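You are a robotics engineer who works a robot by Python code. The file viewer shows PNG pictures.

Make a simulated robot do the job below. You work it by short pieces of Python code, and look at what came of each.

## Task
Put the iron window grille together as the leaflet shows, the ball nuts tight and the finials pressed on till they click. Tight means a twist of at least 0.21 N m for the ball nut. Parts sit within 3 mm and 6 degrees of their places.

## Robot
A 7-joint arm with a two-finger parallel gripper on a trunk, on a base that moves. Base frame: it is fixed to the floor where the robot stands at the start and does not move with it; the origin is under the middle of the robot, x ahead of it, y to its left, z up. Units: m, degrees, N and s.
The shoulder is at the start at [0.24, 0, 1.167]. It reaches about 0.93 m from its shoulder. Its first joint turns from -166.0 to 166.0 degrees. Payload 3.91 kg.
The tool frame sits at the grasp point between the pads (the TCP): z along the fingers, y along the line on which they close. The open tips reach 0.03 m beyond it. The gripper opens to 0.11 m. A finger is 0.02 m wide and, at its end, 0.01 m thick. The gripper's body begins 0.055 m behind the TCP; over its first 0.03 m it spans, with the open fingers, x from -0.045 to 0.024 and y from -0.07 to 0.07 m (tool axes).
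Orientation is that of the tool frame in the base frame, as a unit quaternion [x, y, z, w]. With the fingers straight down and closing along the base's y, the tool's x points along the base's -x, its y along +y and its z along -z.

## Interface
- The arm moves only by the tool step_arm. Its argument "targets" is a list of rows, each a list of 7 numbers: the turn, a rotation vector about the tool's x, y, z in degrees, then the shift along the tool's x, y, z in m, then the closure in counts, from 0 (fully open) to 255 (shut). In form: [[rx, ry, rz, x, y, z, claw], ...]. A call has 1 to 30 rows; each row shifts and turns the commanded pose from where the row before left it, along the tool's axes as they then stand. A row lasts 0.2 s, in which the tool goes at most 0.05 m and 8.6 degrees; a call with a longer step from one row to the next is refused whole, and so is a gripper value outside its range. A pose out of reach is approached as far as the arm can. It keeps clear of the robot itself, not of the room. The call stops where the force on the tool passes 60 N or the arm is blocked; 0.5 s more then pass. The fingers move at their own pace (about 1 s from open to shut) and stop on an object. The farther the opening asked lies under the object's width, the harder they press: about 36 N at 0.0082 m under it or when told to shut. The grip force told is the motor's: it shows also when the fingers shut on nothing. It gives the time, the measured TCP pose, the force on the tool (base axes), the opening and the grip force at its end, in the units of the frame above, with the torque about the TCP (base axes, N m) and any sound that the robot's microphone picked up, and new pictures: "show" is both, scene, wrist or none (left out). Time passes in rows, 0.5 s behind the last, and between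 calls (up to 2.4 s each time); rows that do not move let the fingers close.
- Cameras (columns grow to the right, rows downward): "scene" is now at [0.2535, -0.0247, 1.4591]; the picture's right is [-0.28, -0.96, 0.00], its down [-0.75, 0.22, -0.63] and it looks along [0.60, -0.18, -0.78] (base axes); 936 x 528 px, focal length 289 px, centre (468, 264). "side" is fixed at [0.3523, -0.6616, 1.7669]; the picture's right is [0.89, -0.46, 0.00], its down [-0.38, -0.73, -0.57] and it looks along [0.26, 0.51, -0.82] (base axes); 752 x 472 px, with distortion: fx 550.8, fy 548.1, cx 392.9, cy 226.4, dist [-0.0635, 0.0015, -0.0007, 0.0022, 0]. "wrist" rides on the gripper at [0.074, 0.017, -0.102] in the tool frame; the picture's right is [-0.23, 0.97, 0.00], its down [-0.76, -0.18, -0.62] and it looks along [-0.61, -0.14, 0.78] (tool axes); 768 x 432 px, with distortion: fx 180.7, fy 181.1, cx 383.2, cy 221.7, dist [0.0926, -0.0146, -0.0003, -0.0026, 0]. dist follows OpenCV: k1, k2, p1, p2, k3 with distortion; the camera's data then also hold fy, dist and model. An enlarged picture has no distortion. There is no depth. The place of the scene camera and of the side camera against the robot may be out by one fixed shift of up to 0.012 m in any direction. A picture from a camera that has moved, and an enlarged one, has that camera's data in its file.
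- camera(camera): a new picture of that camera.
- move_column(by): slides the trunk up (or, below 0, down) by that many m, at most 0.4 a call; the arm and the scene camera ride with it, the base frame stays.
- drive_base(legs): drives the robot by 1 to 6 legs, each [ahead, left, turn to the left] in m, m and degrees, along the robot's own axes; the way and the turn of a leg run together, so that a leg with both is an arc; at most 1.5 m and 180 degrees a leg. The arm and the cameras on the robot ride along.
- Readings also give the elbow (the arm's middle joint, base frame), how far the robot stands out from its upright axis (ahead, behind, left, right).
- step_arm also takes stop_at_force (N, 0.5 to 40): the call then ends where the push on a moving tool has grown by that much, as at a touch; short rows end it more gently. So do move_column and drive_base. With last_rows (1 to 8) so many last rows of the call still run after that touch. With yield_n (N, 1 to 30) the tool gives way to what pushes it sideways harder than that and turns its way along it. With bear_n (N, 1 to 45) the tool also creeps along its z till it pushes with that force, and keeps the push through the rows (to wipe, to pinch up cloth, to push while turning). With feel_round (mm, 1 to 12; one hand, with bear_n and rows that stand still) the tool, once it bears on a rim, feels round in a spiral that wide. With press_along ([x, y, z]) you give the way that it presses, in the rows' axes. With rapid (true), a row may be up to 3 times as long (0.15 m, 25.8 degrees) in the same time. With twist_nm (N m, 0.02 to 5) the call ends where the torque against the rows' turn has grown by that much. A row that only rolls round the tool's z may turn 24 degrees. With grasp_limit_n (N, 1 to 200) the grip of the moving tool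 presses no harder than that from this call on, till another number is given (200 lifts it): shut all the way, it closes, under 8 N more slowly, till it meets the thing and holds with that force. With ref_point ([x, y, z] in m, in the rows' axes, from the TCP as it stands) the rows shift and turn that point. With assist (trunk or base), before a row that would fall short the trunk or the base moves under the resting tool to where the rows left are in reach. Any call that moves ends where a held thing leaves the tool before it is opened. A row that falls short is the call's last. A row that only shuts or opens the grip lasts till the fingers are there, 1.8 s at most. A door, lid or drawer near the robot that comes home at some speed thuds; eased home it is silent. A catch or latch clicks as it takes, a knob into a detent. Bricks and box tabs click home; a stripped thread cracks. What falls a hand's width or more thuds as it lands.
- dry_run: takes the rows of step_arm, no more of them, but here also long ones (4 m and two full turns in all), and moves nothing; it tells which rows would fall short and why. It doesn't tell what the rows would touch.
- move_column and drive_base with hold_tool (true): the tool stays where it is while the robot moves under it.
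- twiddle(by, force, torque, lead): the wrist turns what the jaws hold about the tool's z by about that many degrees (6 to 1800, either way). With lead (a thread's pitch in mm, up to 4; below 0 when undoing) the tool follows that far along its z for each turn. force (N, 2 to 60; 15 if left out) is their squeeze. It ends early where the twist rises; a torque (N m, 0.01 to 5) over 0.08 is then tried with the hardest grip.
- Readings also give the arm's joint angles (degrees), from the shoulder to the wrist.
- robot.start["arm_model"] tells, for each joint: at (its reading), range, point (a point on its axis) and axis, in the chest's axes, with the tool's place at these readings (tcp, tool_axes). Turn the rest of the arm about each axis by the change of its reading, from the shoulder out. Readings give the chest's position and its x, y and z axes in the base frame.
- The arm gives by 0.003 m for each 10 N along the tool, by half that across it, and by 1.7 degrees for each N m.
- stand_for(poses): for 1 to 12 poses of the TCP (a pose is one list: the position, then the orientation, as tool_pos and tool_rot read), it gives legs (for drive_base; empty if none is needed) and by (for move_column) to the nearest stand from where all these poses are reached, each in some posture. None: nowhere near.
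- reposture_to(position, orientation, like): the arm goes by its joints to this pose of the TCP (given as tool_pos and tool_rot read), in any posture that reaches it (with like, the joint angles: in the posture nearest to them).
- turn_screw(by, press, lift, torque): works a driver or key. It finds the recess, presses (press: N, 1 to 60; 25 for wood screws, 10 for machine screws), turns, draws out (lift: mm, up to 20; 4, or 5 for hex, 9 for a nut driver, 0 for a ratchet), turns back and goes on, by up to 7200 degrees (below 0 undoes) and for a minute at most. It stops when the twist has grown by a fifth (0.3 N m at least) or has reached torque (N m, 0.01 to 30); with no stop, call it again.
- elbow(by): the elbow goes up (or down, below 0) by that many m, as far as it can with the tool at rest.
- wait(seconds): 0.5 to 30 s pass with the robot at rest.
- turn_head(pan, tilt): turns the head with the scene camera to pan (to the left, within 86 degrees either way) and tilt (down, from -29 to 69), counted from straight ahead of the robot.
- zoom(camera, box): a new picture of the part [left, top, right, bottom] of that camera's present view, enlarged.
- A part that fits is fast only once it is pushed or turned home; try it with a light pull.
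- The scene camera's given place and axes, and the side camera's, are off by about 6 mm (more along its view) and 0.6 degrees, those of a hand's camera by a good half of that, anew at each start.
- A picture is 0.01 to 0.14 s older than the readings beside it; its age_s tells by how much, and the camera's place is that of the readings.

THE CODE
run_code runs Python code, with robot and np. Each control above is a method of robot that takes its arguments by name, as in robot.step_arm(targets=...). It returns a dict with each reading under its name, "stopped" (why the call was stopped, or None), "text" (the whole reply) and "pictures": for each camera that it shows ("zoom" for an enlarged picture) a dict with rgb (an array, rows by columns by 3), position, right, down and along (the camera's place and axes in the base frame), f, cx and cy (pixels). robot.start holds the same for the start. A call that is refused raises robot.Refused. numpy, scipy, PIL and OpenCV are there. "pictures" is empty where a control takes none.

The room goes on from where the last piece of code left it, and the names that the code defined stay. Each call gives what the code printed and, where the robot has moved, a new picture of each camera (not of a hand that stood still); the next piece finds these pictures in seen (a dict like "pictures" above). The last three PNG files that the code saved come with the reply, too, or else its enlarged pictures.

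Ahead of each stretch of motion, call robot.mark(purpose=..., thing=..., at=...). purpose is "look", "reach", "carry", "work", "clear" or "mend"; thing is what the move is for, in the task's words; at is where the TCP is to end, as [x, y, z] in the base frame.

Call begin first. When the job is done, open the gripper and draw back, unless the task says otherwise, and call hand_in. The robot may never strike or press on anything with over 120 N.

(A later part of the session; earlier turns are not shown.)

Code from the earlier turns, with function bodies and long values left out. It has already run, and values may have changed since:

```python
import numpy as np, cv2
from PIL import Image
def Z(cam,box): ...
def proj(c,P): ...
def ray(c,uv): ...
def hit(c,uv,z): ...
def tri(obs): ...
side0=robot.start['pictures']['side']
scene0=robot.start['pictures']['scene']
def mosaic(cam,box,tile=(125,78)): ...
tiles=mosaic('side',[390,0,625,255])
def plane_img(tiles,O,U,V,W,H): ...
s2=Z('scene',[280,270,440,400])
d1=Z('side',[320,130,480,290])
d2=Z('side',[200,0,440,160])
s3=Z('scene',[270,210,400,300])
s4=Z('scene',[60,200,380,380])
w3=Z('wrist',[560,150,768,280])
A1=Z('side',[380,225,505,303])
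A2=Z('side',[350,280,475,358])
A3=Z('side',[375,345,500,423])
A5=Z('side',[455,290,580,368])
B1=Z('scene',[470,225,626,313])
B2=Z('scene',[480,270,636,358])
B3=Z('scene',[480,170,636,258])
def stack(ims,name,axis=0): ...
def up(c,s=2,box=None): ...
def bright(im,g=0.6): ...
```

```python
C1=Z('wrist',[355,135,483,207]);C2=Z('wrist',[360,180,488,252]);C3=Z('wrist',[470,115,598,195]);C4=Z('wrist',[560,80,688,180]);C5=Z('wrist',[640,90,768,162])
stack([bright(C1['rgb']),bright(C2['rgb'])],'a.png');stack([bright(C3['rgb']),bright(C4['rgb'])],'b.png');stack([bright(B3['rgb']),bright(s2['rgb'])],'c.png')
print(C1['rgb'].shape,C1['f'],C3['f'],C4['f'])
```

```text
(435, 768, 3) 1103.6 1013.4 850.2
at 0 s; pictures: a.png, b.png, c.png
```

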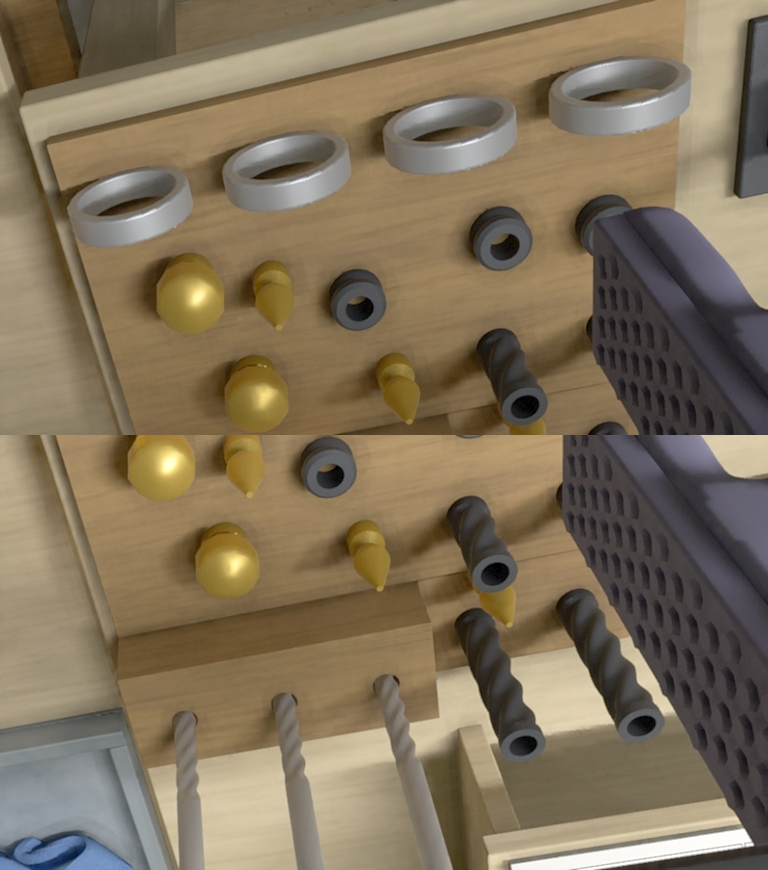

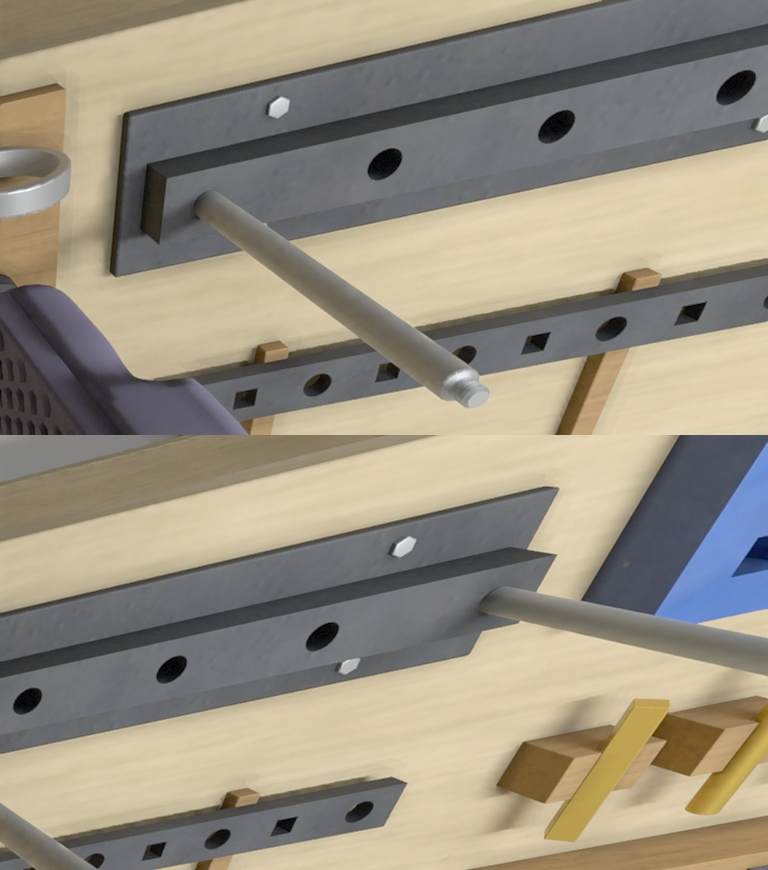

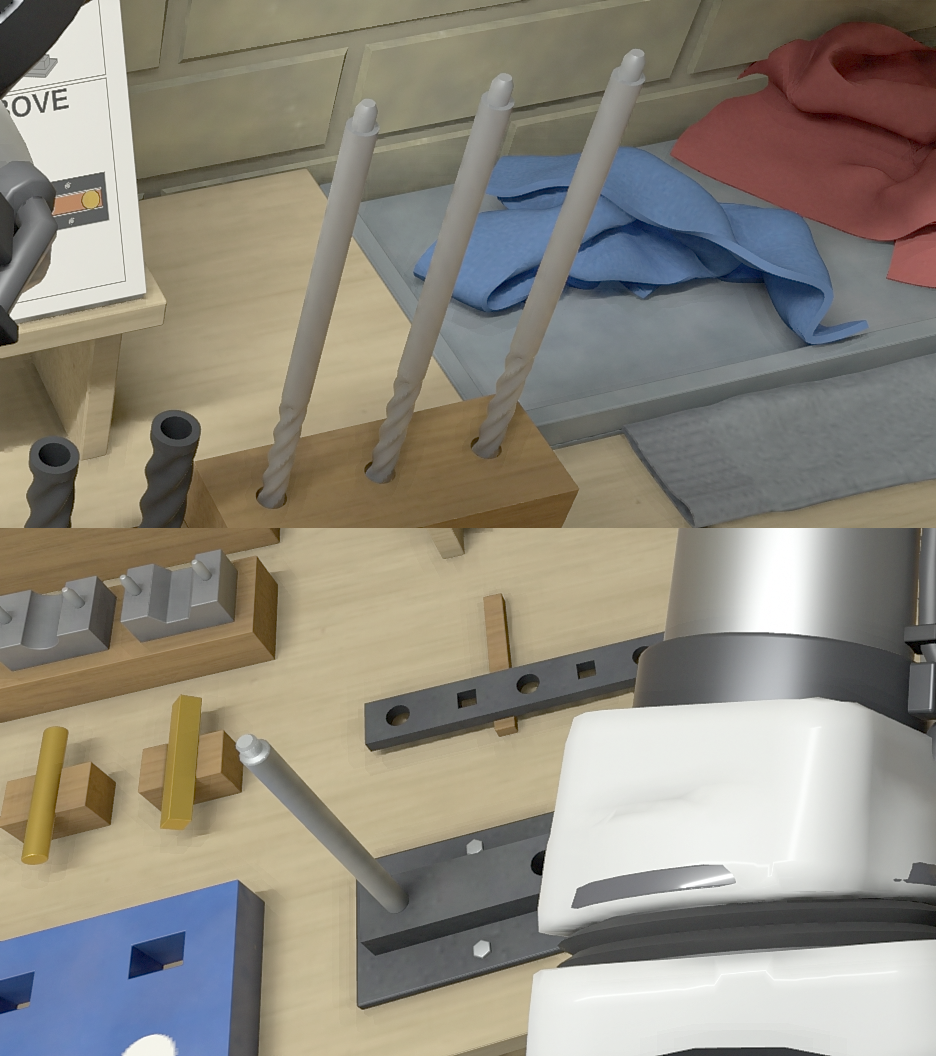

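```python
from scipy.spatial.transform import Rotation as Rot
from scipy.optimize import least_squares
import scipy.sparse
OBS=[]
def add(cam,c,d,off=(0,0),s=1,sig=1.0):
    cc={k:v for k,v in c.items() if k!='rgb'}
    for n,uv in d.items(): OBS.append((cam,cc,n,(np.array(uv,float)-off)/s,sig))
add('side',A1,dict(L1=(452,100),L2=(545,235),S1=(247,263),S2=(333,399),K1=(90,403),F1=(421,344),R1=(728,84),h8=(193,100),h7=(139,15)))
add('side',A2,dict(K2=(326,671),K3=(479,833),F2=(600,687)),off=(0,472))
add('side',A3,dict(F3=(349,63),N1=(526,69),N2=(379,219)))
add('side',A5,dict(R3=(525,502),H1=(165,553),H2=(262,695),H3=(364,846)),off=(0,472))
add('scene',B1,dict(L1=(114,125),L2=(236,98),S1=(163,318),S2=(285,289),F1=(236,237),F2=(399,269),F3=(583,362),K1=(210,484),K2=(325,466),K3=(459,394),N1=(546,292),N2=(659,394),H1=(331,167),H2=(439,142),H3=(546,117)))
add('scene',B3,dict(R1=(367,104),R2=(503,78),R3=(636,53)))
add('side',tiles[-2],dict(R2=(188,101)))
add('wrist',C1,dict(K2=(503,244),K3=(359,306),F3=(279,327),F2=(409,420),S2=(528,406),N2=(190,299),N1=(257,398)))
add('wrist',C2,dict(L2=(523,745),L1=(641,723),F1=(509,624),H1=(386,686),H2=(285,705),H3=(185,721)),off=(0,435))
add('wrist',C3,dict(PR=(476,396),h7=(245,398),h6=(317,384),h3=(537,342),h2=(611,328),h1=(691,313)))
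add('wrist',C4,dict(bNL=(403,546),bFL=(348,666),h0=(359,811),h1=(285,826),h2=(217,839)),off=(0,435))
add('scene',s2,dict(h0=(398,187),h1=(467,171),h2=(527,155),h3=(586,141),bFL=(474,319),bNL=(482,421)))
add('side',d1,dict(h1=(258,89),h2=(278,120),h3=(297,151),h6=(362,251),h7=(386,288),PR=(240,225)))
CAL={'scene':np.zeros(6),'side':np.zeros(6),'wrist':np.zeros(6),'shift':np.zeros(3)}
def corr(cam,c,cal=None):
    cal=cal or CAL
    M=np.stack([c['right'],c['down'],c['along']],1)
    u,_,vt=np.linalg.svd(M);M=u@vt
    p=cal[cam];M2=M@Rot.from_rotvec(p[3:]).as_matrix()
    o=dict(c);o['position']=c['position']+M@p[:3]+(cal['shift'] if cam!='wrist' else 0)
    o['right'],o['down'],o['along']=M2.T
    return o
PTS={}
PRI=[]  # (name, xyz, sigma)
def BA(verbose=True):
    from collections import Counter
    cnt=Counter(o[2] for o in OBS)
    for p in PRI: cnt[p[0]]+=2
    names=[n for n in cnt if cnt[n]>1]
    obs=[o for o in OBS if o[2] in names]
    x0=[CAL['scene'],CAL['side'],CAL['wrist'],CAL['shift']]
    pr={p[0]:p[1] for p in PRI}
    for n in names:
        x0.append(PTS[n] if n in PTS else (pr[n] if n in pr else tri([(corr(o[0],o[1]),o[3]) for o in obs if o[2]==n])[0]))
    x0=np.concatenate(x0); idx={n:21+3*i for i,n in enumerate(names)}
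    groups={}
    for o in obs: groups.setdefault(id(o[1]),[]).append(o)
    sg=np.array([.004,.004,.006,.007,.007,.007]*2+[.002,.002,.003,.004,.004,.004]+[.005]*3)
    def res(x,det=False):
        cal=dict(scene=x[:6],side=x[6:12],wrist=x[12:18],shift=x[18:21])
        r=[x[:21]/sg];D=[]
        for g in groups.values():
            c=corr(g[0][0],g[0][1],cal)
            P=np.array([x[idx[o[2]]:idx[o[2]]+3] for o in g])
            e=np.atleast_2d(proj(c,P))-np.array([o[3] for o in g])
            r.append((e/np.array([o[4] for o in g])[:,None]).ravel())
            if det: D+=[(o[0],o[2],ee.round(1)) for o,ee in zip(g,e)]
        for n,p,s in PRI: r.append((x[idx[n]:idx[n]+3]-p)/s)
        return D if det else np.concatenate(r)
    s=least_squares(res,x0,x_scale=0.001,loss='soft_l1',f_scale=2)
    x=s.x;CAL.update(scene=x[:6],side=x[6:12],wrist=x[12:18],shift=x[18:21])
    for n in names: PTS[n]=x[idx[n]:idx[n]+3].copy()
    if verbose:
        for k,v in CAL.items(): print(k,(v[:3]*1000).round(1),np.degrees(v[3:]).round(2))
        D=res(x,True);print('rms',np.sqrt(np.mean([d[2]@d[2] for d in D])),[d for d in D if np.abs(d[2]).max()>2.5])
    return s
np.set_printoptions(precision=4,suppress=True,linewidth=160)
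BA()
for n in sorted(PTS): print(n,PTS[n])
```

```text
scene [-1.   0.6 11.8] [-0.35  0.27 -0.3 ]
side [-3.3  1.8 -4.7] [ 0.2  -0.11 -0.25]
wrist [ 0.2  0.8 -0.6] [0.03 0.08 0.05]
shift [-2.9 -0.7 -4.6] []
rms 0.8036730746758312 []
F1 [ 0.6705 -0.2637  0.8608]
F2 [ 0.6349 -0.3237  0.8608]
F3 [ 0.5707 -0.3761  0.8605]
H1 [ 0.7051 -0.3251  0.8488]
H2 [ 0.7057 -0.3792  0.8485]
H3 [ 0.7058 -0.4337  0.8485]
K1 [ 0.577  -0.2195  0.8274]
K2 [ 0.5715 -0.268   0.8277]
K3 [ 0.5879 -0.3368  0.8278]
L1 [ 0.7044 -0.2163  0.911 ]
L2 [ 0.7046 -0.2707  0.9111]
N1 [ 0.6231 -0.3938  0.8344]
N2 [ 0.561  -0.4139  0.8355]
PR [ 0.543  -0.1291  1.0149]
R1 [ 0.7052 -0.3242  1.0641]
R2 [ 0.7055 -0.3784  1.0641]
R3 [ 0.7053 -0.4329  1.0642]
S1 [ 0.6341 -0.2166  0.8674]
S2 [ 0.6345 -0.2704  0.8671]
bFL [0.5722 0.1285 0.8105]
bNL [0.5132 0.1277 0.8113]
h0 [0.6623 0.164  0.8204]
h1 [0.6624 0.1243 0.8208]
h2 [0.6634 0.089  0.8196]
h3 [0.6624 0.0534 0.821 ]
h6 [ 0.6644 -0.0504  0.8178]
h7 [ 0.6647 -0.0866  0.8175]
at 0 s; pictures: none, as the robot has not moved
```

```python
def H(cam,c,uv,z): return hit(corr(cam,c),uv,z)
def T(*o): return tri([(corr(a,b),c) for a,b,c in o])
print('base corners', T(('scene',s2,(360,478)),('wrist',C4,(558,488-435))))
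print('tray corner', T(('scene',B2,(151,991-528)),('wrist',C3,(64,87))))
print('bench corner', T(('scene',B2,(806,846-528)),('wrist',C1,(22,106))))
print('PL', H('scene',s2,(245,214),1.0149))
print('base top corner', T(('scene',s2,(362,412)),('wrist',C4,(556,555-435))))
for z in (0.825,0.83,0.835):
  print(z,[H('wrist',C3,uv,z) for uv in [(385,164),(556,126),(736,87)]], H('scene',s2,(396,375),z))
print('rack top front right', T(('scene',s3,(247,238)),('wrist',w3,(335,270))))
print('rack bottom front right', T(('scene',s3,(342,374)),('wrist',w3,(225,203))))
print('shelf corner', T(('scene',s3,(467,271)),('wrist',w3,(252,240))))
print('shelf leg', T(('scene',s3,(578,396)),('wrist',w3,(103,187))))
for n,uv,z in [('rack top back',(258,127),.93),('rack bot back',(347,266),.80),('rail hole',(406,195),.808),('rail end far',(445,170),.808),('rail end near',(446,207),.808),('bench back',(400,168),.80),('wall?',(400,150),.80)]:
    print(n,H('scene',s3,uv,z))
print('bench back right',H('scene',B3,(307,170),.80))
print('shelf R',T(('side',side0,(586,293)),('scene',scene0,(616,140))))
```

```text
base corners (array([0.5022, 0.19  , 0.8101]), [0.0004, 0.0004])
tray corner (array([ 0.4841, -0.1867,  0.8085]), [0.0002, 0.0002])
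bench corner (array([ 0.4699, -0.4708,  0.7979]), [0.0008, 0.0008])
PL [0.5409 0.1638 1.0149]
base top corner (array([0.5265, 0.1813, 0.8323]), [0.0001, 0.0001])
0.825 [array([ 0.546 , -0.0478,  0.825 ]), array([0.5456, 0.0228, 0.825 ]), array([0.5456, 0.094 , 0.825 ])] [0.5447 0.1664 0.825 ]
0.83 [array([ 0.5437, -0.0512,  0.83  ]), array([0.5433, 0.0187, 0.83  ]), array([0.5433, 0.0891, 0.83  ])] [0.5424 0.1648 0.83  ]
0.835 [array([ 0.5414, -0.0545,  0.835 ]), array([0.541 , 0.0146, 0.835 ]), array([0.541 , 0.0843, 0.835 ])] [0.5401 0.1633 0.835 ]
rack top front right (array([0.83  , 0.2432, 0.901 ]), [0.0003, 0.0003])
rack bottom front right (array([0.8328, 0.2441, 0.8014]), [0.0005, 0.0005])
shelf corner (array([0.7723, 0.1508, 0.9102]), [0.0027, 0.0027])
shelf leg (array([0.8036, 0.143 , 0.783 ]), [0.0001, 0.0001])
rack top back [0.864  0.2286 0.93  ]
rack bot back [0.9027 0.2446 0.8   ]
rail hole [0.9359 0.2142 0.808 ]
rail end far [0.9486 0.1953 0.808 ]
rail end near [0.9218 0.1948 0.808 ]
bench back [0.9652 0.2205 0.8   ]
wall? [0.9787 0.2207 0.8   ]
bench back right [ 0.9678 -0.47    0.8   ]
shelf R (array([ 0.7171, -0.4814,  1.1405]), [0.0001, 0.0001])
at 0 s; pictures: none, as the robot has not moved
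```

```python
G1=Z('scene',[640,60,936,290]);Image.fromarray(bright(G1['rgb'],.75)).save('a.png')
G2=Z('side',[190,220,430,390]);Image.fromarray(bright(G2['rgb'],.75)).save('b.png')
G3=Z('wrist',[190,150,600,380]);Image.fromarray(bright(G3['rgb'],.75)).save('c.png')
```

```text
at 0 s; pictures: a.png, b.png, c.png
```

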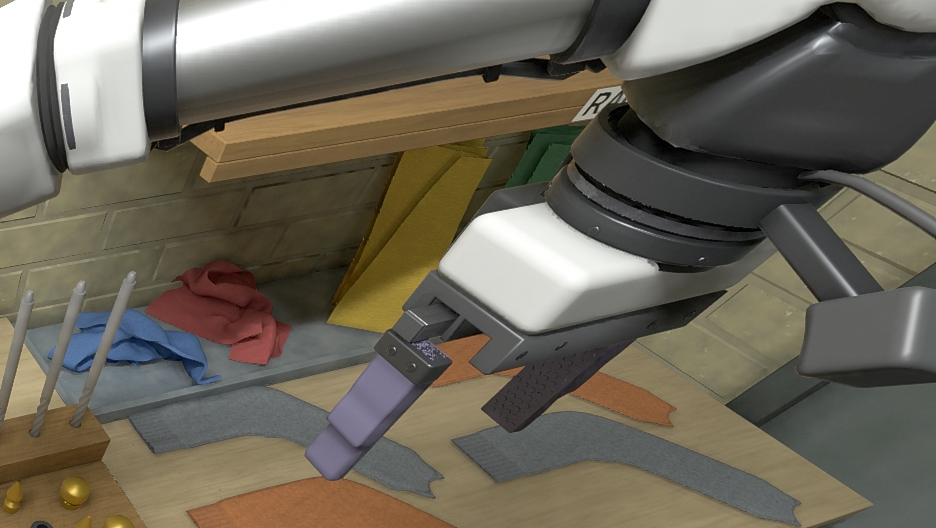

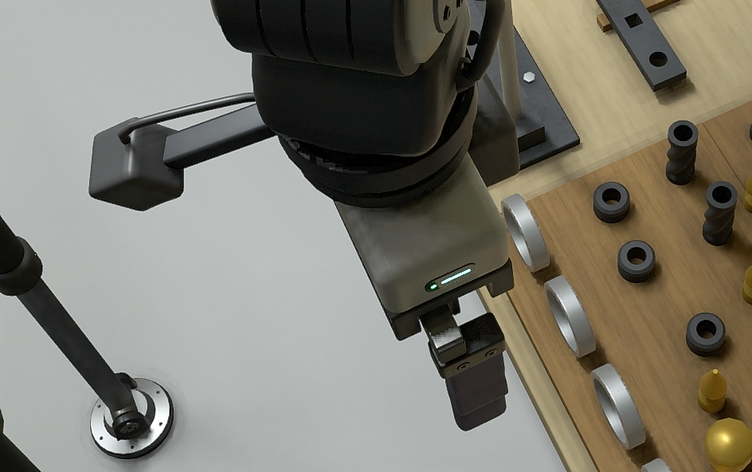

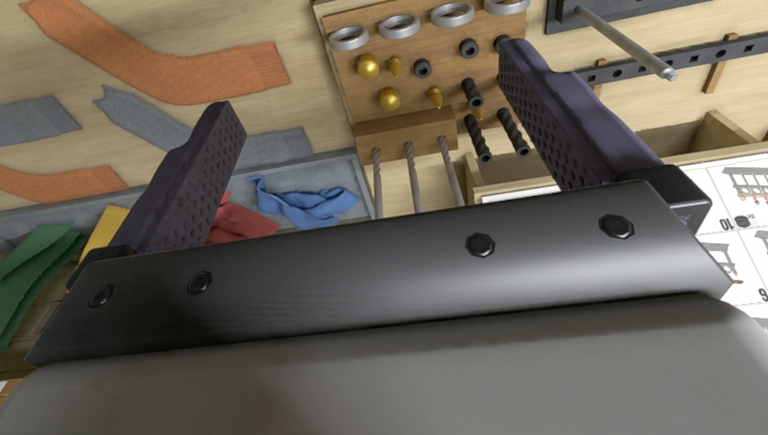

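```python
ST={'r':robot.start}
def pose(r=None):
    r=r or ST['r']; return np.array(r['tool_pos'],float),Rot.from_quat(r['tool_rot']).as_matrix()
def boxlines(lo,hi):
    L=[]
    c=lambda i,j,k:np.array([(lo,hi)[i][0],(lo,hi)[j][1],(lo,hi)[k][2]])
    for a in (0,1):
        for b in (0,1):
            L+=[(c(0,a,b),c(1,a,b)),(c(a,0,b),c(a,1,b)),(c(a,b,0),c(a,b,1))]
    return L
def draw(im,c,lines,col=(0,255,0),s=1):
    for a,b in lines:
        P=np.linspace(a,b,8)
        if ((P-c['position'])@c['along']).min()<0.005: continue
        uv=proj(c,P)*s+(s-1)/2
        cv2.polylines(im,[np.round(uv*16).astype(np.int32)],False,col,1,cv2.LINE_AA,4)
    return im
def handlines(p,R,op):
    L=boxlines((-.01,op/2,-.0),(.01,op/2+.01,.03))+boxlines((-.01,-op/2-.01,0),(.01,-op/2,.03))+boxlines((-.045,-.07,-.085),(.024,.07,-.055))
    return [(p+R@a,p+R@b) for a,b in L]
p,R=pose()
for n,cam,g in [('a','scene',G1),('b','side',G2),('c','wrist',G3)]:
    Image.fromarray(draw(bright(g['rgb'],.75).copy(),corr(cam,g),handlines(p,R,.11))).save(n+'.png')
```

```text
at 0 s; pictures: a.png, b.png, c.png
```

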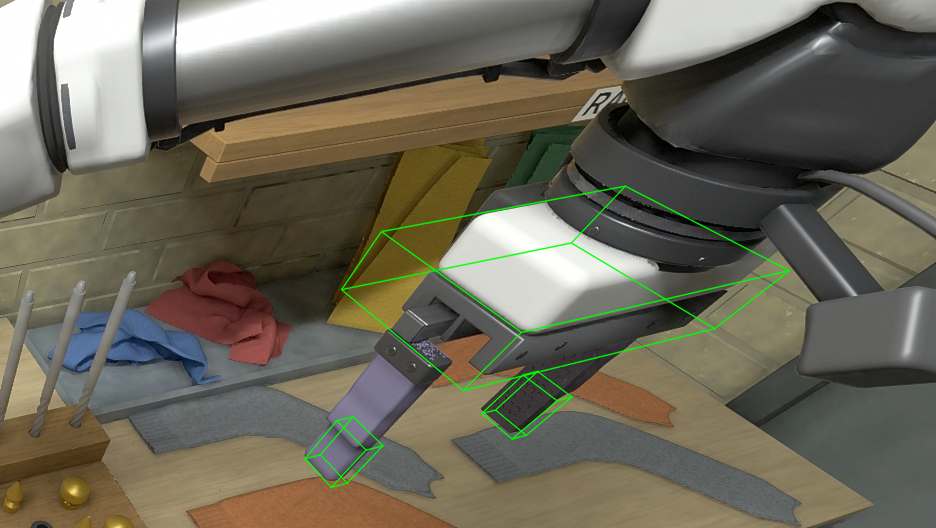

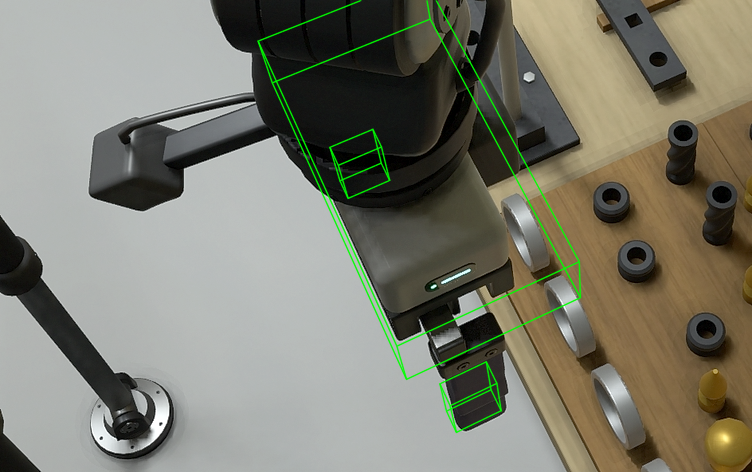

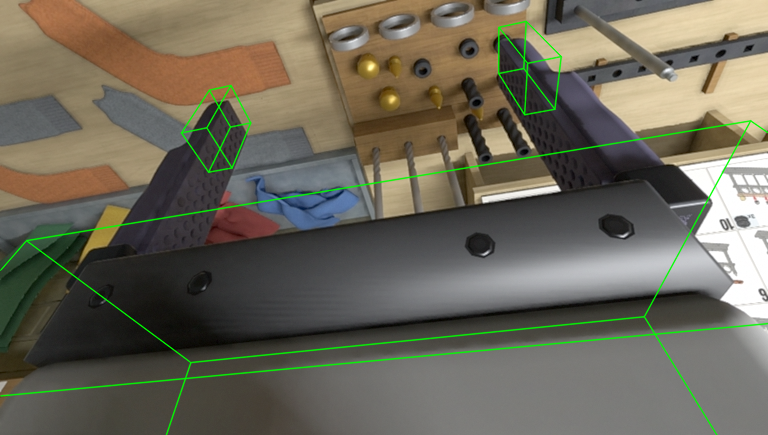

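```python
G4=Z('wrist',[270,180,350,260]);G5=Z('wrist',[430,150,510,230])
G6=Z('scene',[650,200,806,288]);G7=Z('side',[300,320,400,383])
stack([bright(G4['rgb'],.6),bright(G5['rgb'],.6)],'a.png');Image.fromarray(bright(G6['rgb'],.6)).save('b.png');Image.fromarray(bright(G7['rgb'],.6)).save('c.png')
```

```text
at 0 s; pictures: a.png, b.png, c.png
```

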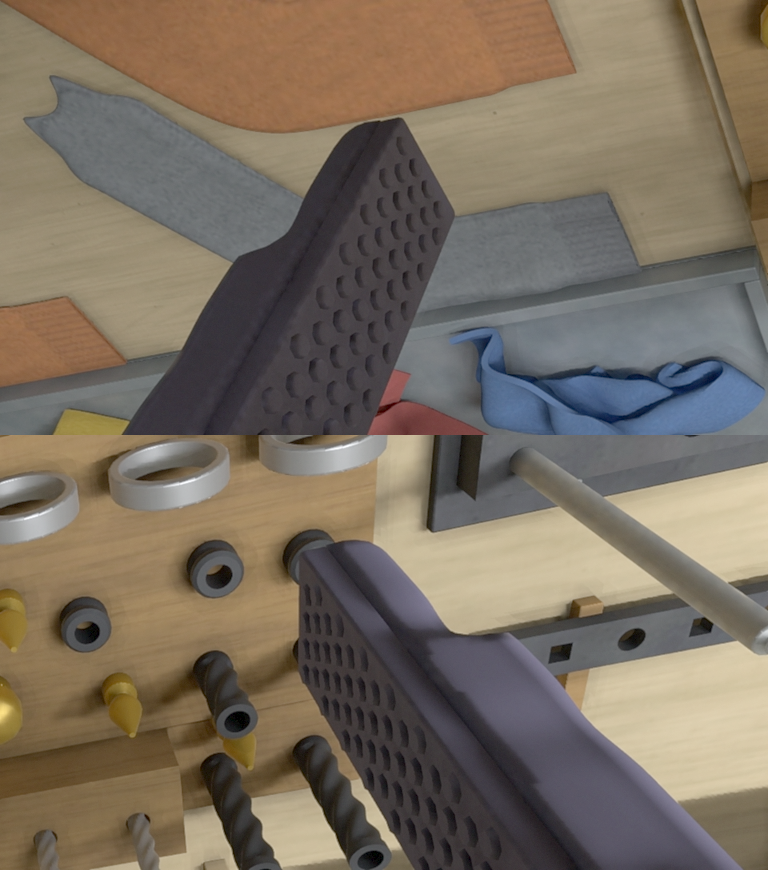

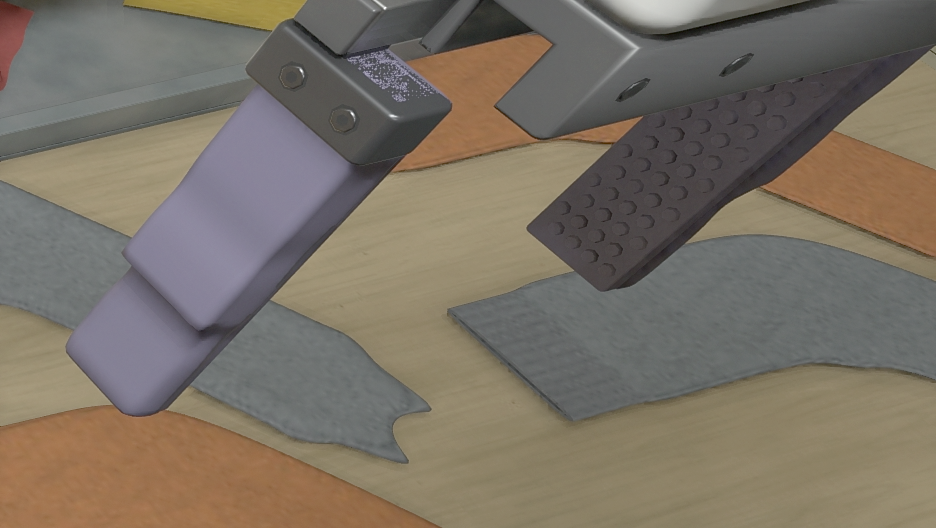

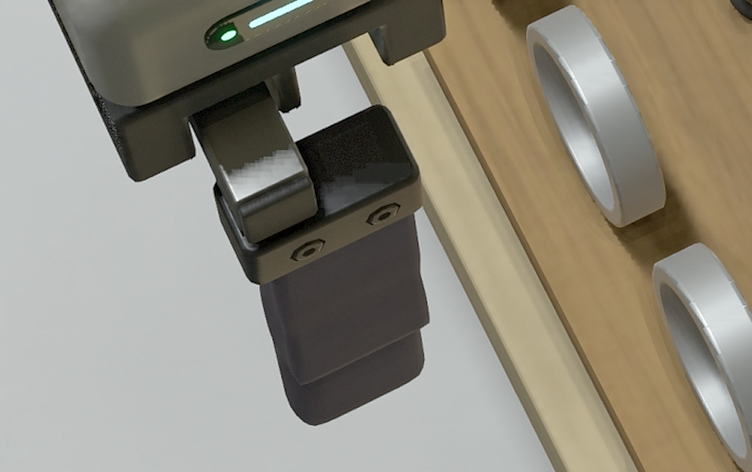

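```python
def totool(P,r=None):
    p,R=pose(r);return R.T@(np.array(P)-p)
def hitplane(cam,c,uv,P0,n):
    c=corr(cam,c);d=ray(c,uv);return c['position']+d*((P0-c['position'])@n)/(d@n)
p,R=pose()
for g,uv,y in [(G4,(401,118),-.055),(G4,(455,212),-.055),(G5,(301,551-435),.055),(G5,(299,668-435),.055)]:
    print(totool(hitplane('wrist',g,uv,p+R@[0,y,0],R[:,1])))
for uv in [(527,229),(601,292)]: print('sc',totool(hitplane('scene',G6,uv,p+R@[0,-.055,0],R[:,1])))
for a,b in [((401,118),(601,292)),((455,212),(527,229))]:
    P,e=T(('wrist',G4,a),('scene',G6,b));print(totool(P),e)
print(robot.start['text'])
import inspect
print([m for m in dir(robot) if not m.startswith('_')])
def down(yaw): # yaw: rotation about base z from start orientation
    return Rot.from_euler('z',yaw,degrees=True).as_matrix()@np.diag([-1.,1,-1])
def Q(R): return [float(x) for x in Rot.from_matrix(R).as_quat()]
for yaw in (0,90,-90):
    print(yaw,robot.stand_for(poses=[list(P)+Q(down(yaw)) for P in [(.7045,-.2163,.92),(.542,.164,1.12),(.542,-.129,1.12),(.56,-.414,.85),(.705,-.433,1.15),(.542,.0175,1.3),(.51,-.43,.86)]])['text'])
```

```text
[ 0.0074 -0.055   0.0221]
[-0.0111 -0.055   0.0227]
[0.0044 0.055  0.0288]
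[-0.0148  0.055   0.0295]
sc [-0.0116 -0.055   0.0283]
sc [ 0.0072 -0.055   0.0285]
[ 0.0045 -0.0596  0.0308] [0.0014, 0.0014]
[-0.0139 -0.0583  0.0296] [0.0014, 0.0014]
t: 0.0
tool_pos: [0.3963, -0.385, 1.2014]
tool_rot: [0.0, 1.0, 0.0, 0.0]
ft_force: [-0.4, 0.6, -0.7]
moment: [0.0, 0.02, -0.03]
opening: 0.11
finger_force: 0.0
joint angles: [12.2, 102.8, 62.2, 108.0, 67.9, 111.4, 52.4]
elbow: [0.5737, -0.1029, 1.2619]
trunk travel left (down, up): [-0.682, 0.0]
robot x, y, heading: [0.0022, 0.0022, 0.1]
stands out: [0.642, 0.34, 0.34, 0.456]
chest position: [0.1408, -0.0002, 1.1675]
chest axes: [[1.0, 0.0, 0.0], [0.0, 1.0, 0.0], [0.0, 0.0, 1.0]]
head pan, tilt: [-16.5, 51.2]
['Refused', 'start']
0 legs: [[0.075, -0.075, 0.0]]
by: 0.0
90 legs: [[0.075, -0.075, 0.0]]
by: 0.0
-90 legs: [[0.075, -0.075, 0.0]]
by: 0.0
at 0 s; pictures: scene, wrist, side
```

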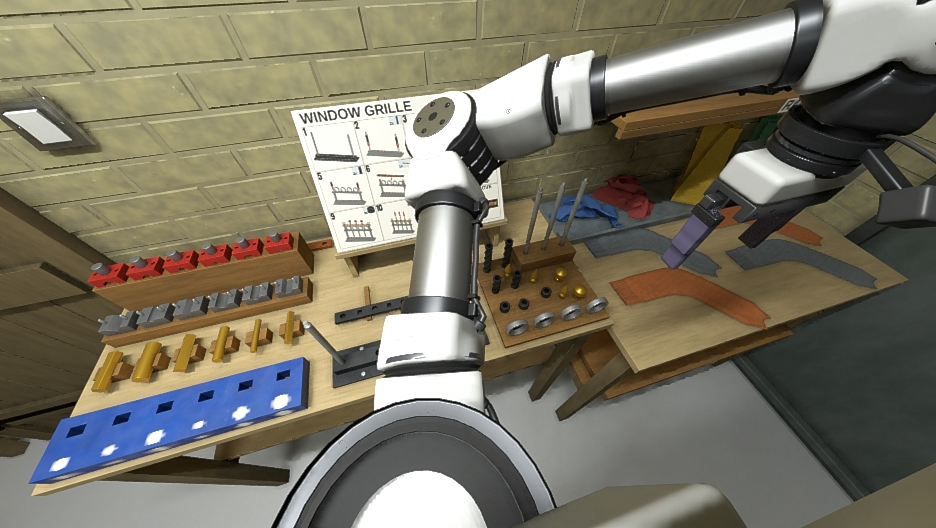

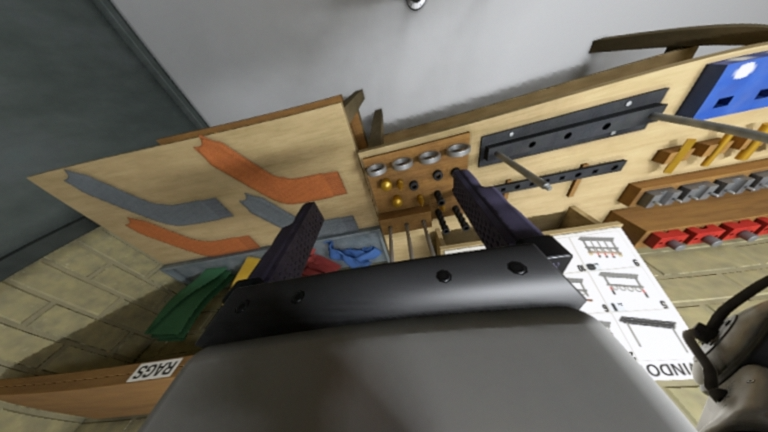

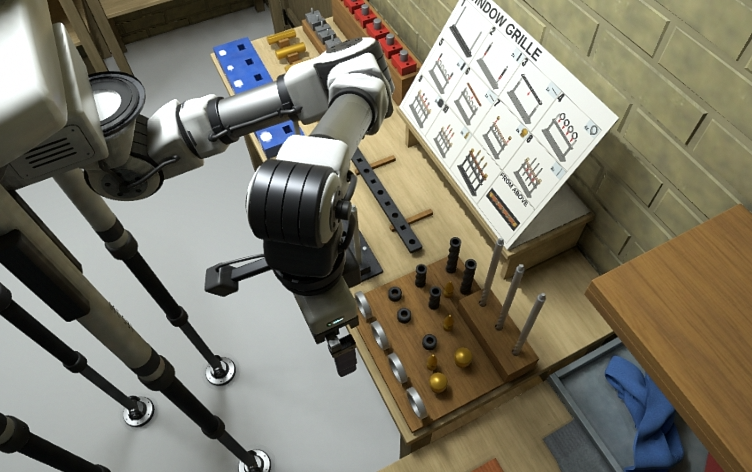

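```python
W1=Z('side',[500,130,700,290]);W2=Z('scene',[480,110,640,230]);W3=Z('side',[380,0,480,120])
Image.fromarray(bright(W1['rgb'],.6)).save('a.png');Image.fromarray(bright(W2['rgb'],.7)).save('b.png');Image.fromarray(bright(W3['rgb'],.7)).save('c.png')
```

```text
at 0 s; pictures: a.png, b.png, c.png
```

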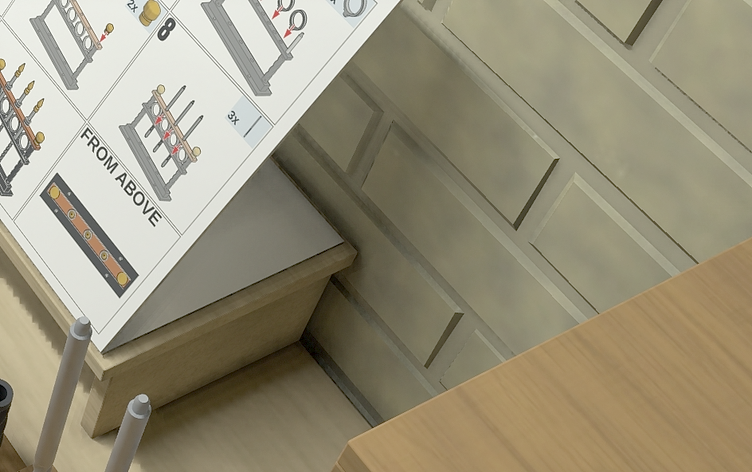

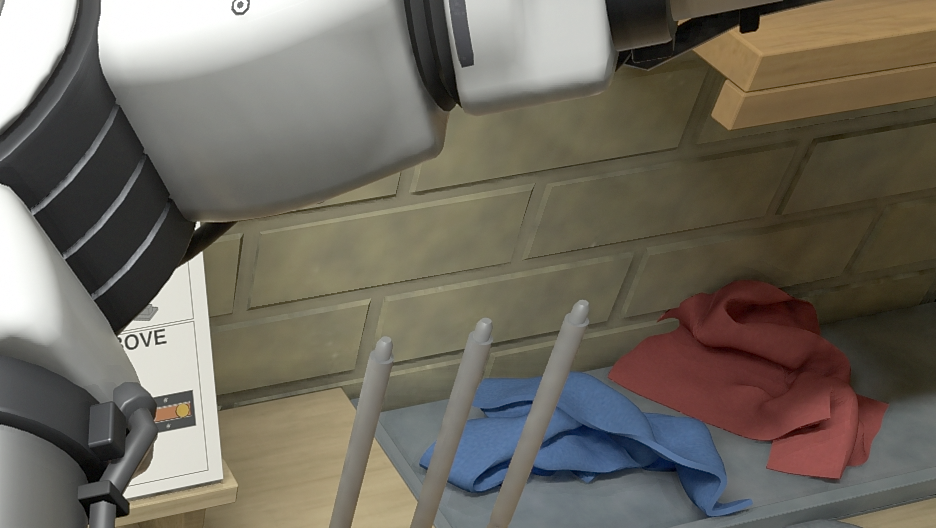

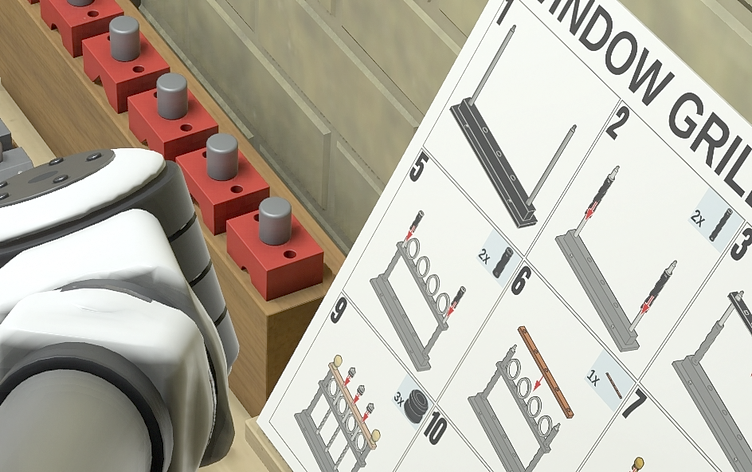

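```python
print('brick corner',T(('side',W1,(457,312)),('scene',W2,(366,305))))
print('brick corner low',T(('side',W1,(425,366)),('scene',W2,(352,368))))
print('brick corner b',T(('side',W1,(553,159)),('scene',W2,(237,239))))
print('brick corner b low',T(('side',W1,(514,226)),('scene',W2,(231,311))))
print('leg back bottom',H('side',W1,(301,343),.80),'leg front',H('side',W1,(93,437),.80))
print('shelf front R',T(('side',W1,(105,372)),('scene',W2,(237,486))))
print('rack top front right', T(('scene',s3,(247,238)),('wrist',w3,(335,270)),('side',W3,(267,318))))
print('red pin top',T(('scene',s3,(104,141)),('side',W3,(275,207)),('wrist',w3,(428,322))))
print('red block top front right',T(('scene',s3,(221,177)),('side',W3,(266,273))))
print('red block top back right',T(('scene',s3,(204,130)),('side',W3,(323,250))))
print('shelf corner L', T(('scene',s3,(467,271)),('side',W3,(247,421))))
for z in (.90,.902): print(H('scene',s3,(258,127),z))
# body of the hand
p,R=pose()
for uv in [(541,139),(497,106),(640,45)]: print('body', totool(hitplane('scene',G6,uv,p+R@[0,.06,0],R[:,1])))
print(totool(T(('scene',G1,(724,291)),('side',G7,(120,150)))[0]))
G8=Z('wrist',[190,250,350,380]);
print(totool(T(('wrist',G3,(645,181)),('scene',G6,(541,139)))[0]))
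print(totool(T(('wrist',G3,(735,288)),('scene',G6,(640,45)))[0]))
print(totool(T(('wrist',G3,(85,262)),('side',G7,(136,181)))[0]))
print('cam box',totool(T(('scene',G1,(806,305)),('side',G2,(122,121)))[0]))
```

```text
brick corner (array([ 0.8998, -0.4019,  0.9813]), [0.0413, 0.0413])
brick corner low (array([ 0.8992, -0.4029,  0.9287]), [0.039, 0.039])
brick corner b (array([ 1.0081, -0.3509,  0.9864]), [0.0541, 0.0541])
brick corner b low (array([ 1.0059, -0.3529,  0.9265]), [0.0522, 0.0522])
leg back bottom [ 0.9704 -0.2841  0.8   ] leg front [ 0.7925 -0.2809  0.8   ]
shelf front R (array([ 0.7716, -0.2913,  0.9166]), [0.0004, 0.0004])
rack top front right (array([0.8318, 0.244 , 0.8994]), [0.0003, 0.0011, 0.0011])
red pin top (array([0.8575, 0.2824, 0.9438]), [0.0009, 0.0012, 0.0003])
red block top front right (array([0.8276, 0.2369, 0.939 ]), [0.0002, 0.0002])
red block top back right (array([0.876 , 0.2541, 0.925 ]), [0.0012, 0.0012])
shelf corner L (array([0.7696, 0.149 , 0.9176]), [0.0006, 0.0006])
[0.8993 0.2435 0.9   ]
[0.8969 0.2425 0.902 ]
body [ 0.0222  0.06   -0.0593]
body [ 0.0142  0.06   -0.0591]
body [ 0.0225  0.06   -0.0783]
[ 0.0202 -0.0581 -0.0732]
[ 0.0186  0.054  -0.0572]
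[ 0.0191  0.0534 -0.0766]
[ 0.0199 -0.0566 -0.059 ]
cam box [ 0.0711  0.0367 -0.1189]
at 0 s; pictures: 056_zoom.png
```

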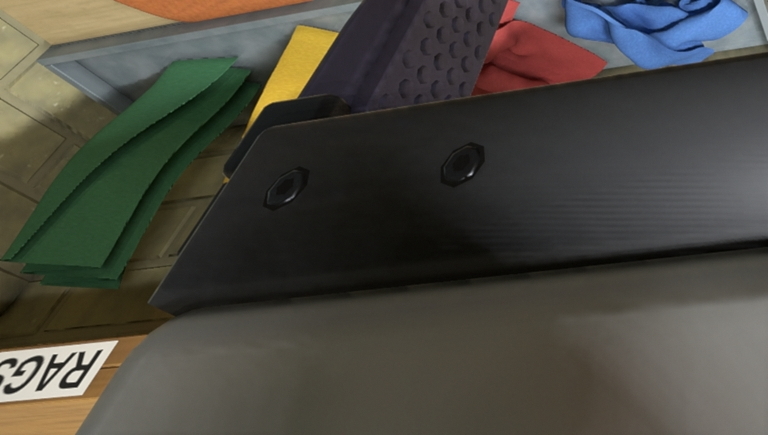

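```python
print('brick corner',T(('side',W1,(553,159)),('scene',W2,(528,190))))
print('brick corner low',T(('side',W1,(514,226)),('scene',W2,(512,260))))
print('brick corner',T(('side',W1,(457,312)),('scene',W2,(366,305))))
for x in (.98,.99,1.0,1.02):
    print(x,[hitplane('side',W1,uv,np.array([x,0,0]),np.array([1,0,0.])) for uv in [(553,159),(514,226),(457,312),(425,366),(379,112),(346,170)]])
    print('   ',[hitplane('scene',W2,uv,np.array([x,0,0]),np.array([1,0,0.])) for uv in [(237,239),(231,311),(366,305),(352,368),(528,190),(512,260)]])
```

```text
brick corner (array([ 0.8355, -0.4253,  1.135 ]), [0.0772, 0.0772])
brick corner low (array([ 0.8325, -0.427 ,  1.0911]), [0.0749, 0.0749])
brick corner (array([ 0.8998, -0.4019,  0.9813]), [0.0413, 0.0413])
0.98 [array([ 0.98  , -0.3652,  1.0915]), array([ 0.98  , -0.367 ,  1.0326]), array([ 0.98  , -0.3658,  0.9419]), array([ 0.98  , -0.3672,  0.88  ]), array([ 0.98  , -0.2541,  1.0173]), array([ 0.98  , -0.2504,  0.956 ])]
    [array([ 0.98 , -0.369,  0.943]), array([ 0.98  , -0.3715,  0.8834]), array([ 0.98  , -0.483 ,  0.8671]), array([ 0.98  , -0.4833,  0.8082]), array([ 0.98  , -0.5956,  0.9438]), array([ 0.98  , -0.6013,  0.8848])]
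0.99 [array([ 0.99  , -0.3605,  1.0809]), array([ 0.99  , -0.3623,  1.0211]), array([ 0.99  , -0.3611,  0.9289]), array([ 0.99  , -0.3625,  0.8661]), array([ 0.99  , -0.2476,  1.0055]), array([ 0.99  , -0.2439,  0.9433])]
    [array([ 0.99  , -0.3737,  0.9361]), array([ 0.99  , -0.3763,  0.8756]), array([ 0.99  , -0.4894,  0.8591]), array([ 0.99  , -0.4897,  0.7994]), array([ 0.99  , -0.6035,  0.9368]), array([ 0.99  , -0.6092,  0.8771])]
1.0 [array([ 1.    , -0.3558,  1.0703]), array([ 1.    , -0.3576,  1.0095]), array([ 1.    , -0.3564,  0.9159]), array([ 1.    , -0.3578,  0.8521]), array([ 1.    , -0.2411,  0.9937]), array([ 1.    , -0.2374,  0.9306])]
    [array([ 1.    , -0.3785,  0.9291]), array([ 1.    , -0.3811,  0.8679]), array([ 1.    , -0.4957,  0.8511]), array([ 1.    , -0.496 ,  0.7906]), array([ 1.    , -0.6114,  0.9299]), array([ 1.    , -0.6172,  0.8693])]
1.02 [array([ 1.02  , -0.3464,  1.0491]), array([ 1.02  , -0.3483,  0.9865]), array([ 1.02 , -0.347,  0.89 ]), array([ 1.02  , -0.3485,  0.8243]), array([ 1.02  , -0.2282,  0.9702]), array([ 1.02  , -0.2243,  0.9051])]
    [array([ 1.02  , -0.3879,  0.9152]), array([ 1.02  , -0.3906,  0.8523]), array([ 1.02  , -0.5083,  0.8351]), array([ 1.02  , -0.5086,  0.773 ]), array([ 1.02  , -0.6271,  0.916 ]), array([ 1.02  , -0.6331,  0.8538])]
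at 0 s; pictures: none, as the robot has not moved
```

```python
AM=robot.start['arm_model']
q0=np.array(AM['at']);PT=np.array(AM['point']);AX=np.array(AM['axis']);AX/=np.linalg.norm(AX,axis=1)[:,None]
RNG=np.array(AM['range']);TCP0=np.array(AM['tcp']);R0=np.array(AM['tool_axes']).T
u,_,vt=np.linalg.svd(R0);R0=u@vt
CH=np.array([0.1405,0,1.1675])
def fk(q,ch=None,full=False):
    ch=CH if ch is None else ch
    R=np.eye(3);t=np.zeros(3);P=[];A=[]
    for i in range(7):
        P.append(R@PT[i]+t+ch);A.append(R@AX[i])
        a=np.radians(q[i]-q0[i]);k=AX[i];K=np.array([[0,-k[2],k[1]],[k[2],0,-k[0]],[-k[1],k[0],0]])
        Ri=np.eye(3)+np.sin(a)*K+(1-np.cos(a))*K@K
        t=t+R@(PT[i]-Ri@PT[i]);R=R@Ri
    p=R@TCP0+t+ch
    return (p,R@R0,np.array(P),np.array(A)) if full else (p,R@R0)
def ik(p,R,q,ch=None,it=60,null=0.0):
    q=np.array(q,float)
    for k in range(it):
        pp,RR,P,A=fk(q,ch,True)
        e=np.r_[p-pp,0.25*Rot.from_matrix(R@RR.T).as_rotvec()]
        J=np.r_[np.cross(A,pp-P).T,0.25*A.T]
        m=np.minimum(q-RNG[:,0],RNG[:,1]-q);w=np.clip(m/15,0.05,1)
        Jw=J*w;Ji=w[:,None]*(Jw.T@np.linalg.inv(Jw@Jw.T+1e-5*np.eye(6)))
        dq=Ji@e
        if null and k<it-8:
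            g=np.exp(-(q-RNG[:,0])/15)-np.exp(-(RNG[:,1]-q)/15)
            dq+=(np.eye(7)-np.linalg.pinv(J)@J)@g*null
        elif np.linalg.norm(e)<1e-5: break
        dq=np.degrees(dq);dq*=min(1,15/max(1e-9,np.abs(dq).max()))
        q=np.clip(q+dq,RNG[:,0],RNG[:,1])
    pp,RR=fk(q,ch)
    return q,np.linalg.norm(np.r_[p-pp,0.25*Rot.from_matrix(R@RR.T).as_rotvec()])
def ori(yaw,tilt,roll=0):
    # yaw about base z; tilt: fingers lean forward (body toward the camera side); roll about the horizontal lean direction
    return (Rot.from_euler('z',yaw,degrees=True)*Rot.from_euler('x',roll,degrees=True)*Rot.from_euler('y',-tilt,degrees=True)).as_matrix()@np.diag([-1.,1,-1])
print(ori(0,45))
print(fk(np.zeros(7),full=True)[2])
def test(n,G,yaw,tilt,zg=0.018,ch=None,roll=0,q=None):
    R=ori(yaw,tilt,roll);p=np.array(G)-R[:,2]*zg
    q,e=ik(p,R,q0 if q is None else q,ch,null=0.3)
    m=np.minimum(q-RNG[:,0],RNG[:,1]-q).min()
    print(n,G,yaw,tilt,'err %.4f margin %.0f'%(e,m),q.round(0),'elbow',fk(q,ch,True)[2][3].round(2))
    return q
for yaw in (0,45,90):
  for tilt in (0,40):
    test('L',(.7045,-.2163,.895),yaw,tilt)
    for y in (-.129,.164):
        for z in (.917,1.11): test('post',(.542,y,z),yaw,tilt)
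    test('bar',(.542,.0175,1.24),yaw,tilt)
```

```text
[[-0.7071  0.      0.7071]
 [ 0.      1.      0.    ]
 [-0.7071  0.     -0.7071]]
[[ 0.2405  0.      1.2675]
 [ 0.2405  0.      1.1675]
 [ 0.2405  0.0001  1.0595]
 [ 0.2759 -0.      0.8075]
 [ 0.2405  0.      0.6923]
 [ 0.2406 -0.      0.4475]
 [ 0.2406 -0.      0.3775]]
L (0.7045, -0.2163, 0.895) 0 0 err 0.0000 margin 31 [-25.  89.  97. 101.  92.  84. 104.] elbow [0.58 0.12 1.16]
post (0.542, -0.129, 0.917) 0 0 err 0.0000 margin 10 [-45.  92.  96. 137.  93.  84.  88.] elbow [0.52 0.23 1.18]
post (0.542, -0.129, 1.11) 0 0 err 0.0000 margin 17 [-46. 105.  67. 130.  64.  97.  91.] elbow [0.5  0.23 1.27]
post (0.542, 0.164, 0.917) 0 0 err 0.0000 margin 13 [-95.  92.  96. 134.  92.  84. 141.] elbow [0.24 0.36 1.18]
post (0.542, 0.164, 1.11) 0 0 err 0.0000 margin 16 [-96. 104.  68. 128.  65.  99. 144.] elbow [0.24 0.35 1.26]
bar (0.542, 0.0175, 1.24) 0 0 err 0.0000 margin 8 [-74. 114.  51. 120.  48. 107. 119.] elbow [0.35 0.3  1.34]
L (0.7045, -0.2163, 0.895) 0 40 err 0.0000 margin 23 [-26.  92. 108. 124. 138.  83.  73.] elbow [0.58 0.13 1.17]
post (0.542, -0.129, 0.917) 0 40 err 0.0759 margin 0 [-35. 100. 114. 147. 141.  95.  54.] elbow [0.55 0.18 1.21]
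post (0.542, -0.129, 1.11) 0 40 err 0.0474 margin 0 [-46. 109.  63. 147.  95.  98.  71.] elbow [0.49 0.22 1.3 ]
post (0.542, 0.164, 0.917) 0 40 err 0.0518 margin 0 [-123.   86.  109.  147.  133.   52.  140.] elbow [0.07 0.32 1.13]
post (0.542, 0.164, 1.11) 0 40 err 0.0244 margin 0 [-116.   84.   60.  147.   90.   77.  145.] elbow [0.11 0.34 1.15]
bar (0.542, 0.0175, 1.24) 0 40 err 0.0000 margin 3 [-87. 106.  35. 144.  72.  90. 113.] elbow [0.28 0.34 1.29]
L (0.7045, -0.2163, 0.895) 45 0 err 0.0000 margin 31 [-25.  89.  97. 101.  92.  84.  59.] elbow [0.58 0.12 1.16]
post (0.542, -0.129, 0.917) 45 0 err 0.0000 margin 10 [-45.  92.  96. 137.  93.  84.  43.] elbow [0.52 0.23 1.18]
post (0.542, -0.129, 1.11) 45 0 err 0.0000 margin 17 [-46. 105.  67. 130.  64.  97.  46.] elbow [0.5  0.23 1.28]
post (0.542, 0.164, 0.917) 45 0 err 0.0000 margin 13 [-95.  92.  96. 134.  93.  84.  96.] elbow [0.24 0.36 1.18]
post (0.542, 0.164, 1.11) 45 0 err 0.0000 margin 18 [-96. 105.  68. 128.  65.  97.  99.] elbow [0.23 0.35 1.27]
bar (0.542, 0.0175, 1.24) 45 0 err 0.0000 margin 8 [-74. 115.  51. 120.  48. 107.  75.] elbow [0.35 0.3  1.34]
L (0.7045, -0.2163, 0.895) 45 40 err 0.0000 margin 19 [ -7. 101. 114. 105. 110.  96.  35.] elbow [0.6  0.01 1.22]
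post (0.542, -0.129, 0.917) 45 40 err 0.0000 margin 7 [-14. 108. 114. 140. 103. 100.  10.] elbow [0.59 0.05 1.27]
post (0.542, -0.129, 1.11) 45 40 err 0.0000 margin 4 [-28. 120.  78. 138.  78. 111.  27.] elbow [0.53 0.11 1.36]
post (0.542, 0.164, 0.917) 45 40 err 0.0707 margin 0 [-92.  96. 113. 147. 145.  90.  66.] elbow [0.26 0.36 1.19]
post (0.542, 0.164, 1.11) 45 40 err 0.0424 margin 0 [-100.  106.   64.  147.   99.   95.   81.] elbow [0.21 0.34 1.28]
bar (0.542, 0.0175, 1.24) 45 40 err 0.0000 margin 0 [-73. 124.  45. 138.  71. 110.  62.] elbow [0.35 0.27 1.39]
L (0.7045, -0.2163, 0.895) 90 0 err 0.0000 margin 31 [-25.  89.  97. 101.  92.  84.  14.] elbow [0.58 0.12 1.16]
post (0.542, -0.129, 0.917) 90 0 err 0.0000 margin 10 [-45.  92.  96. 137.  93.  84.  -2.] elbow [0.52 0.23 1.18]
post (0.542, -0.129, 1.11) 90 0 err 0.0000 margin 17 [-46. 105.  67. 130.  64.  97.   1.] elbow [0.5  0.23 1.28]
post (0.542, 0.164, 0.917) 90 0 err 0.0000 margin 13 [-95.  92.  96. 134.  93.  84.  51.] elbow [0.24 0.36 1.18]
post (0.542, 0.164, 1.11) 90 0 err 0.0000 margin 18 [-96. 105.  68. 128.  65.  97.  54.] elbow [0.23 0.35 1.27]
bar (0.542, 0.0175, 1.24) 90 0 err 0.0000 margin 8 [-74. 115.  51. 120.  48. 107.  30.] elbow [0.35 0.3  1.34]
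L (0.7045, -0.2163, 0.895) 90 40 err 0.0000 margin 13 [  3. 101. 121.  80.  81. 102.  12.] elbow [ 0.59 -0.05  1.22]
post (0.542, -0.129, 0.917) 90 40 err 0.0000 margin 15 [-12. 107. 114. 121.  77. 100. -13.] elbow [0.59 0.04 1.26]
post (0.542, -0.129, 1.11) 90 40 err 0.0000 margin 0 [-22. 122.  90. 120.  59. 115.  -5.] elbow [0.54 0.08 1.36]
post (0.542, 0.164, 0.917) 90 40 err 0.0000 margin 7 [-67. 107. 113. 140. 109. 100.  17.] elbow [0.41 0.31 1.26]
post (0.542, 0.164, 1.11) 90 40 err 0.0000 margin 5 [-81. 119.  77. 138.  83. 110.  34.] elbow [0.32 0.3  1.35]
bar (0.542, 0.0175, 1.24) 90 40 err 0.0719 margin 0 [-59. 124.  64. 122.  57. 115.  22.] elbow [0.42 0.23 1.38]
at 0 s; pictures: none, as the robot has not moved
```

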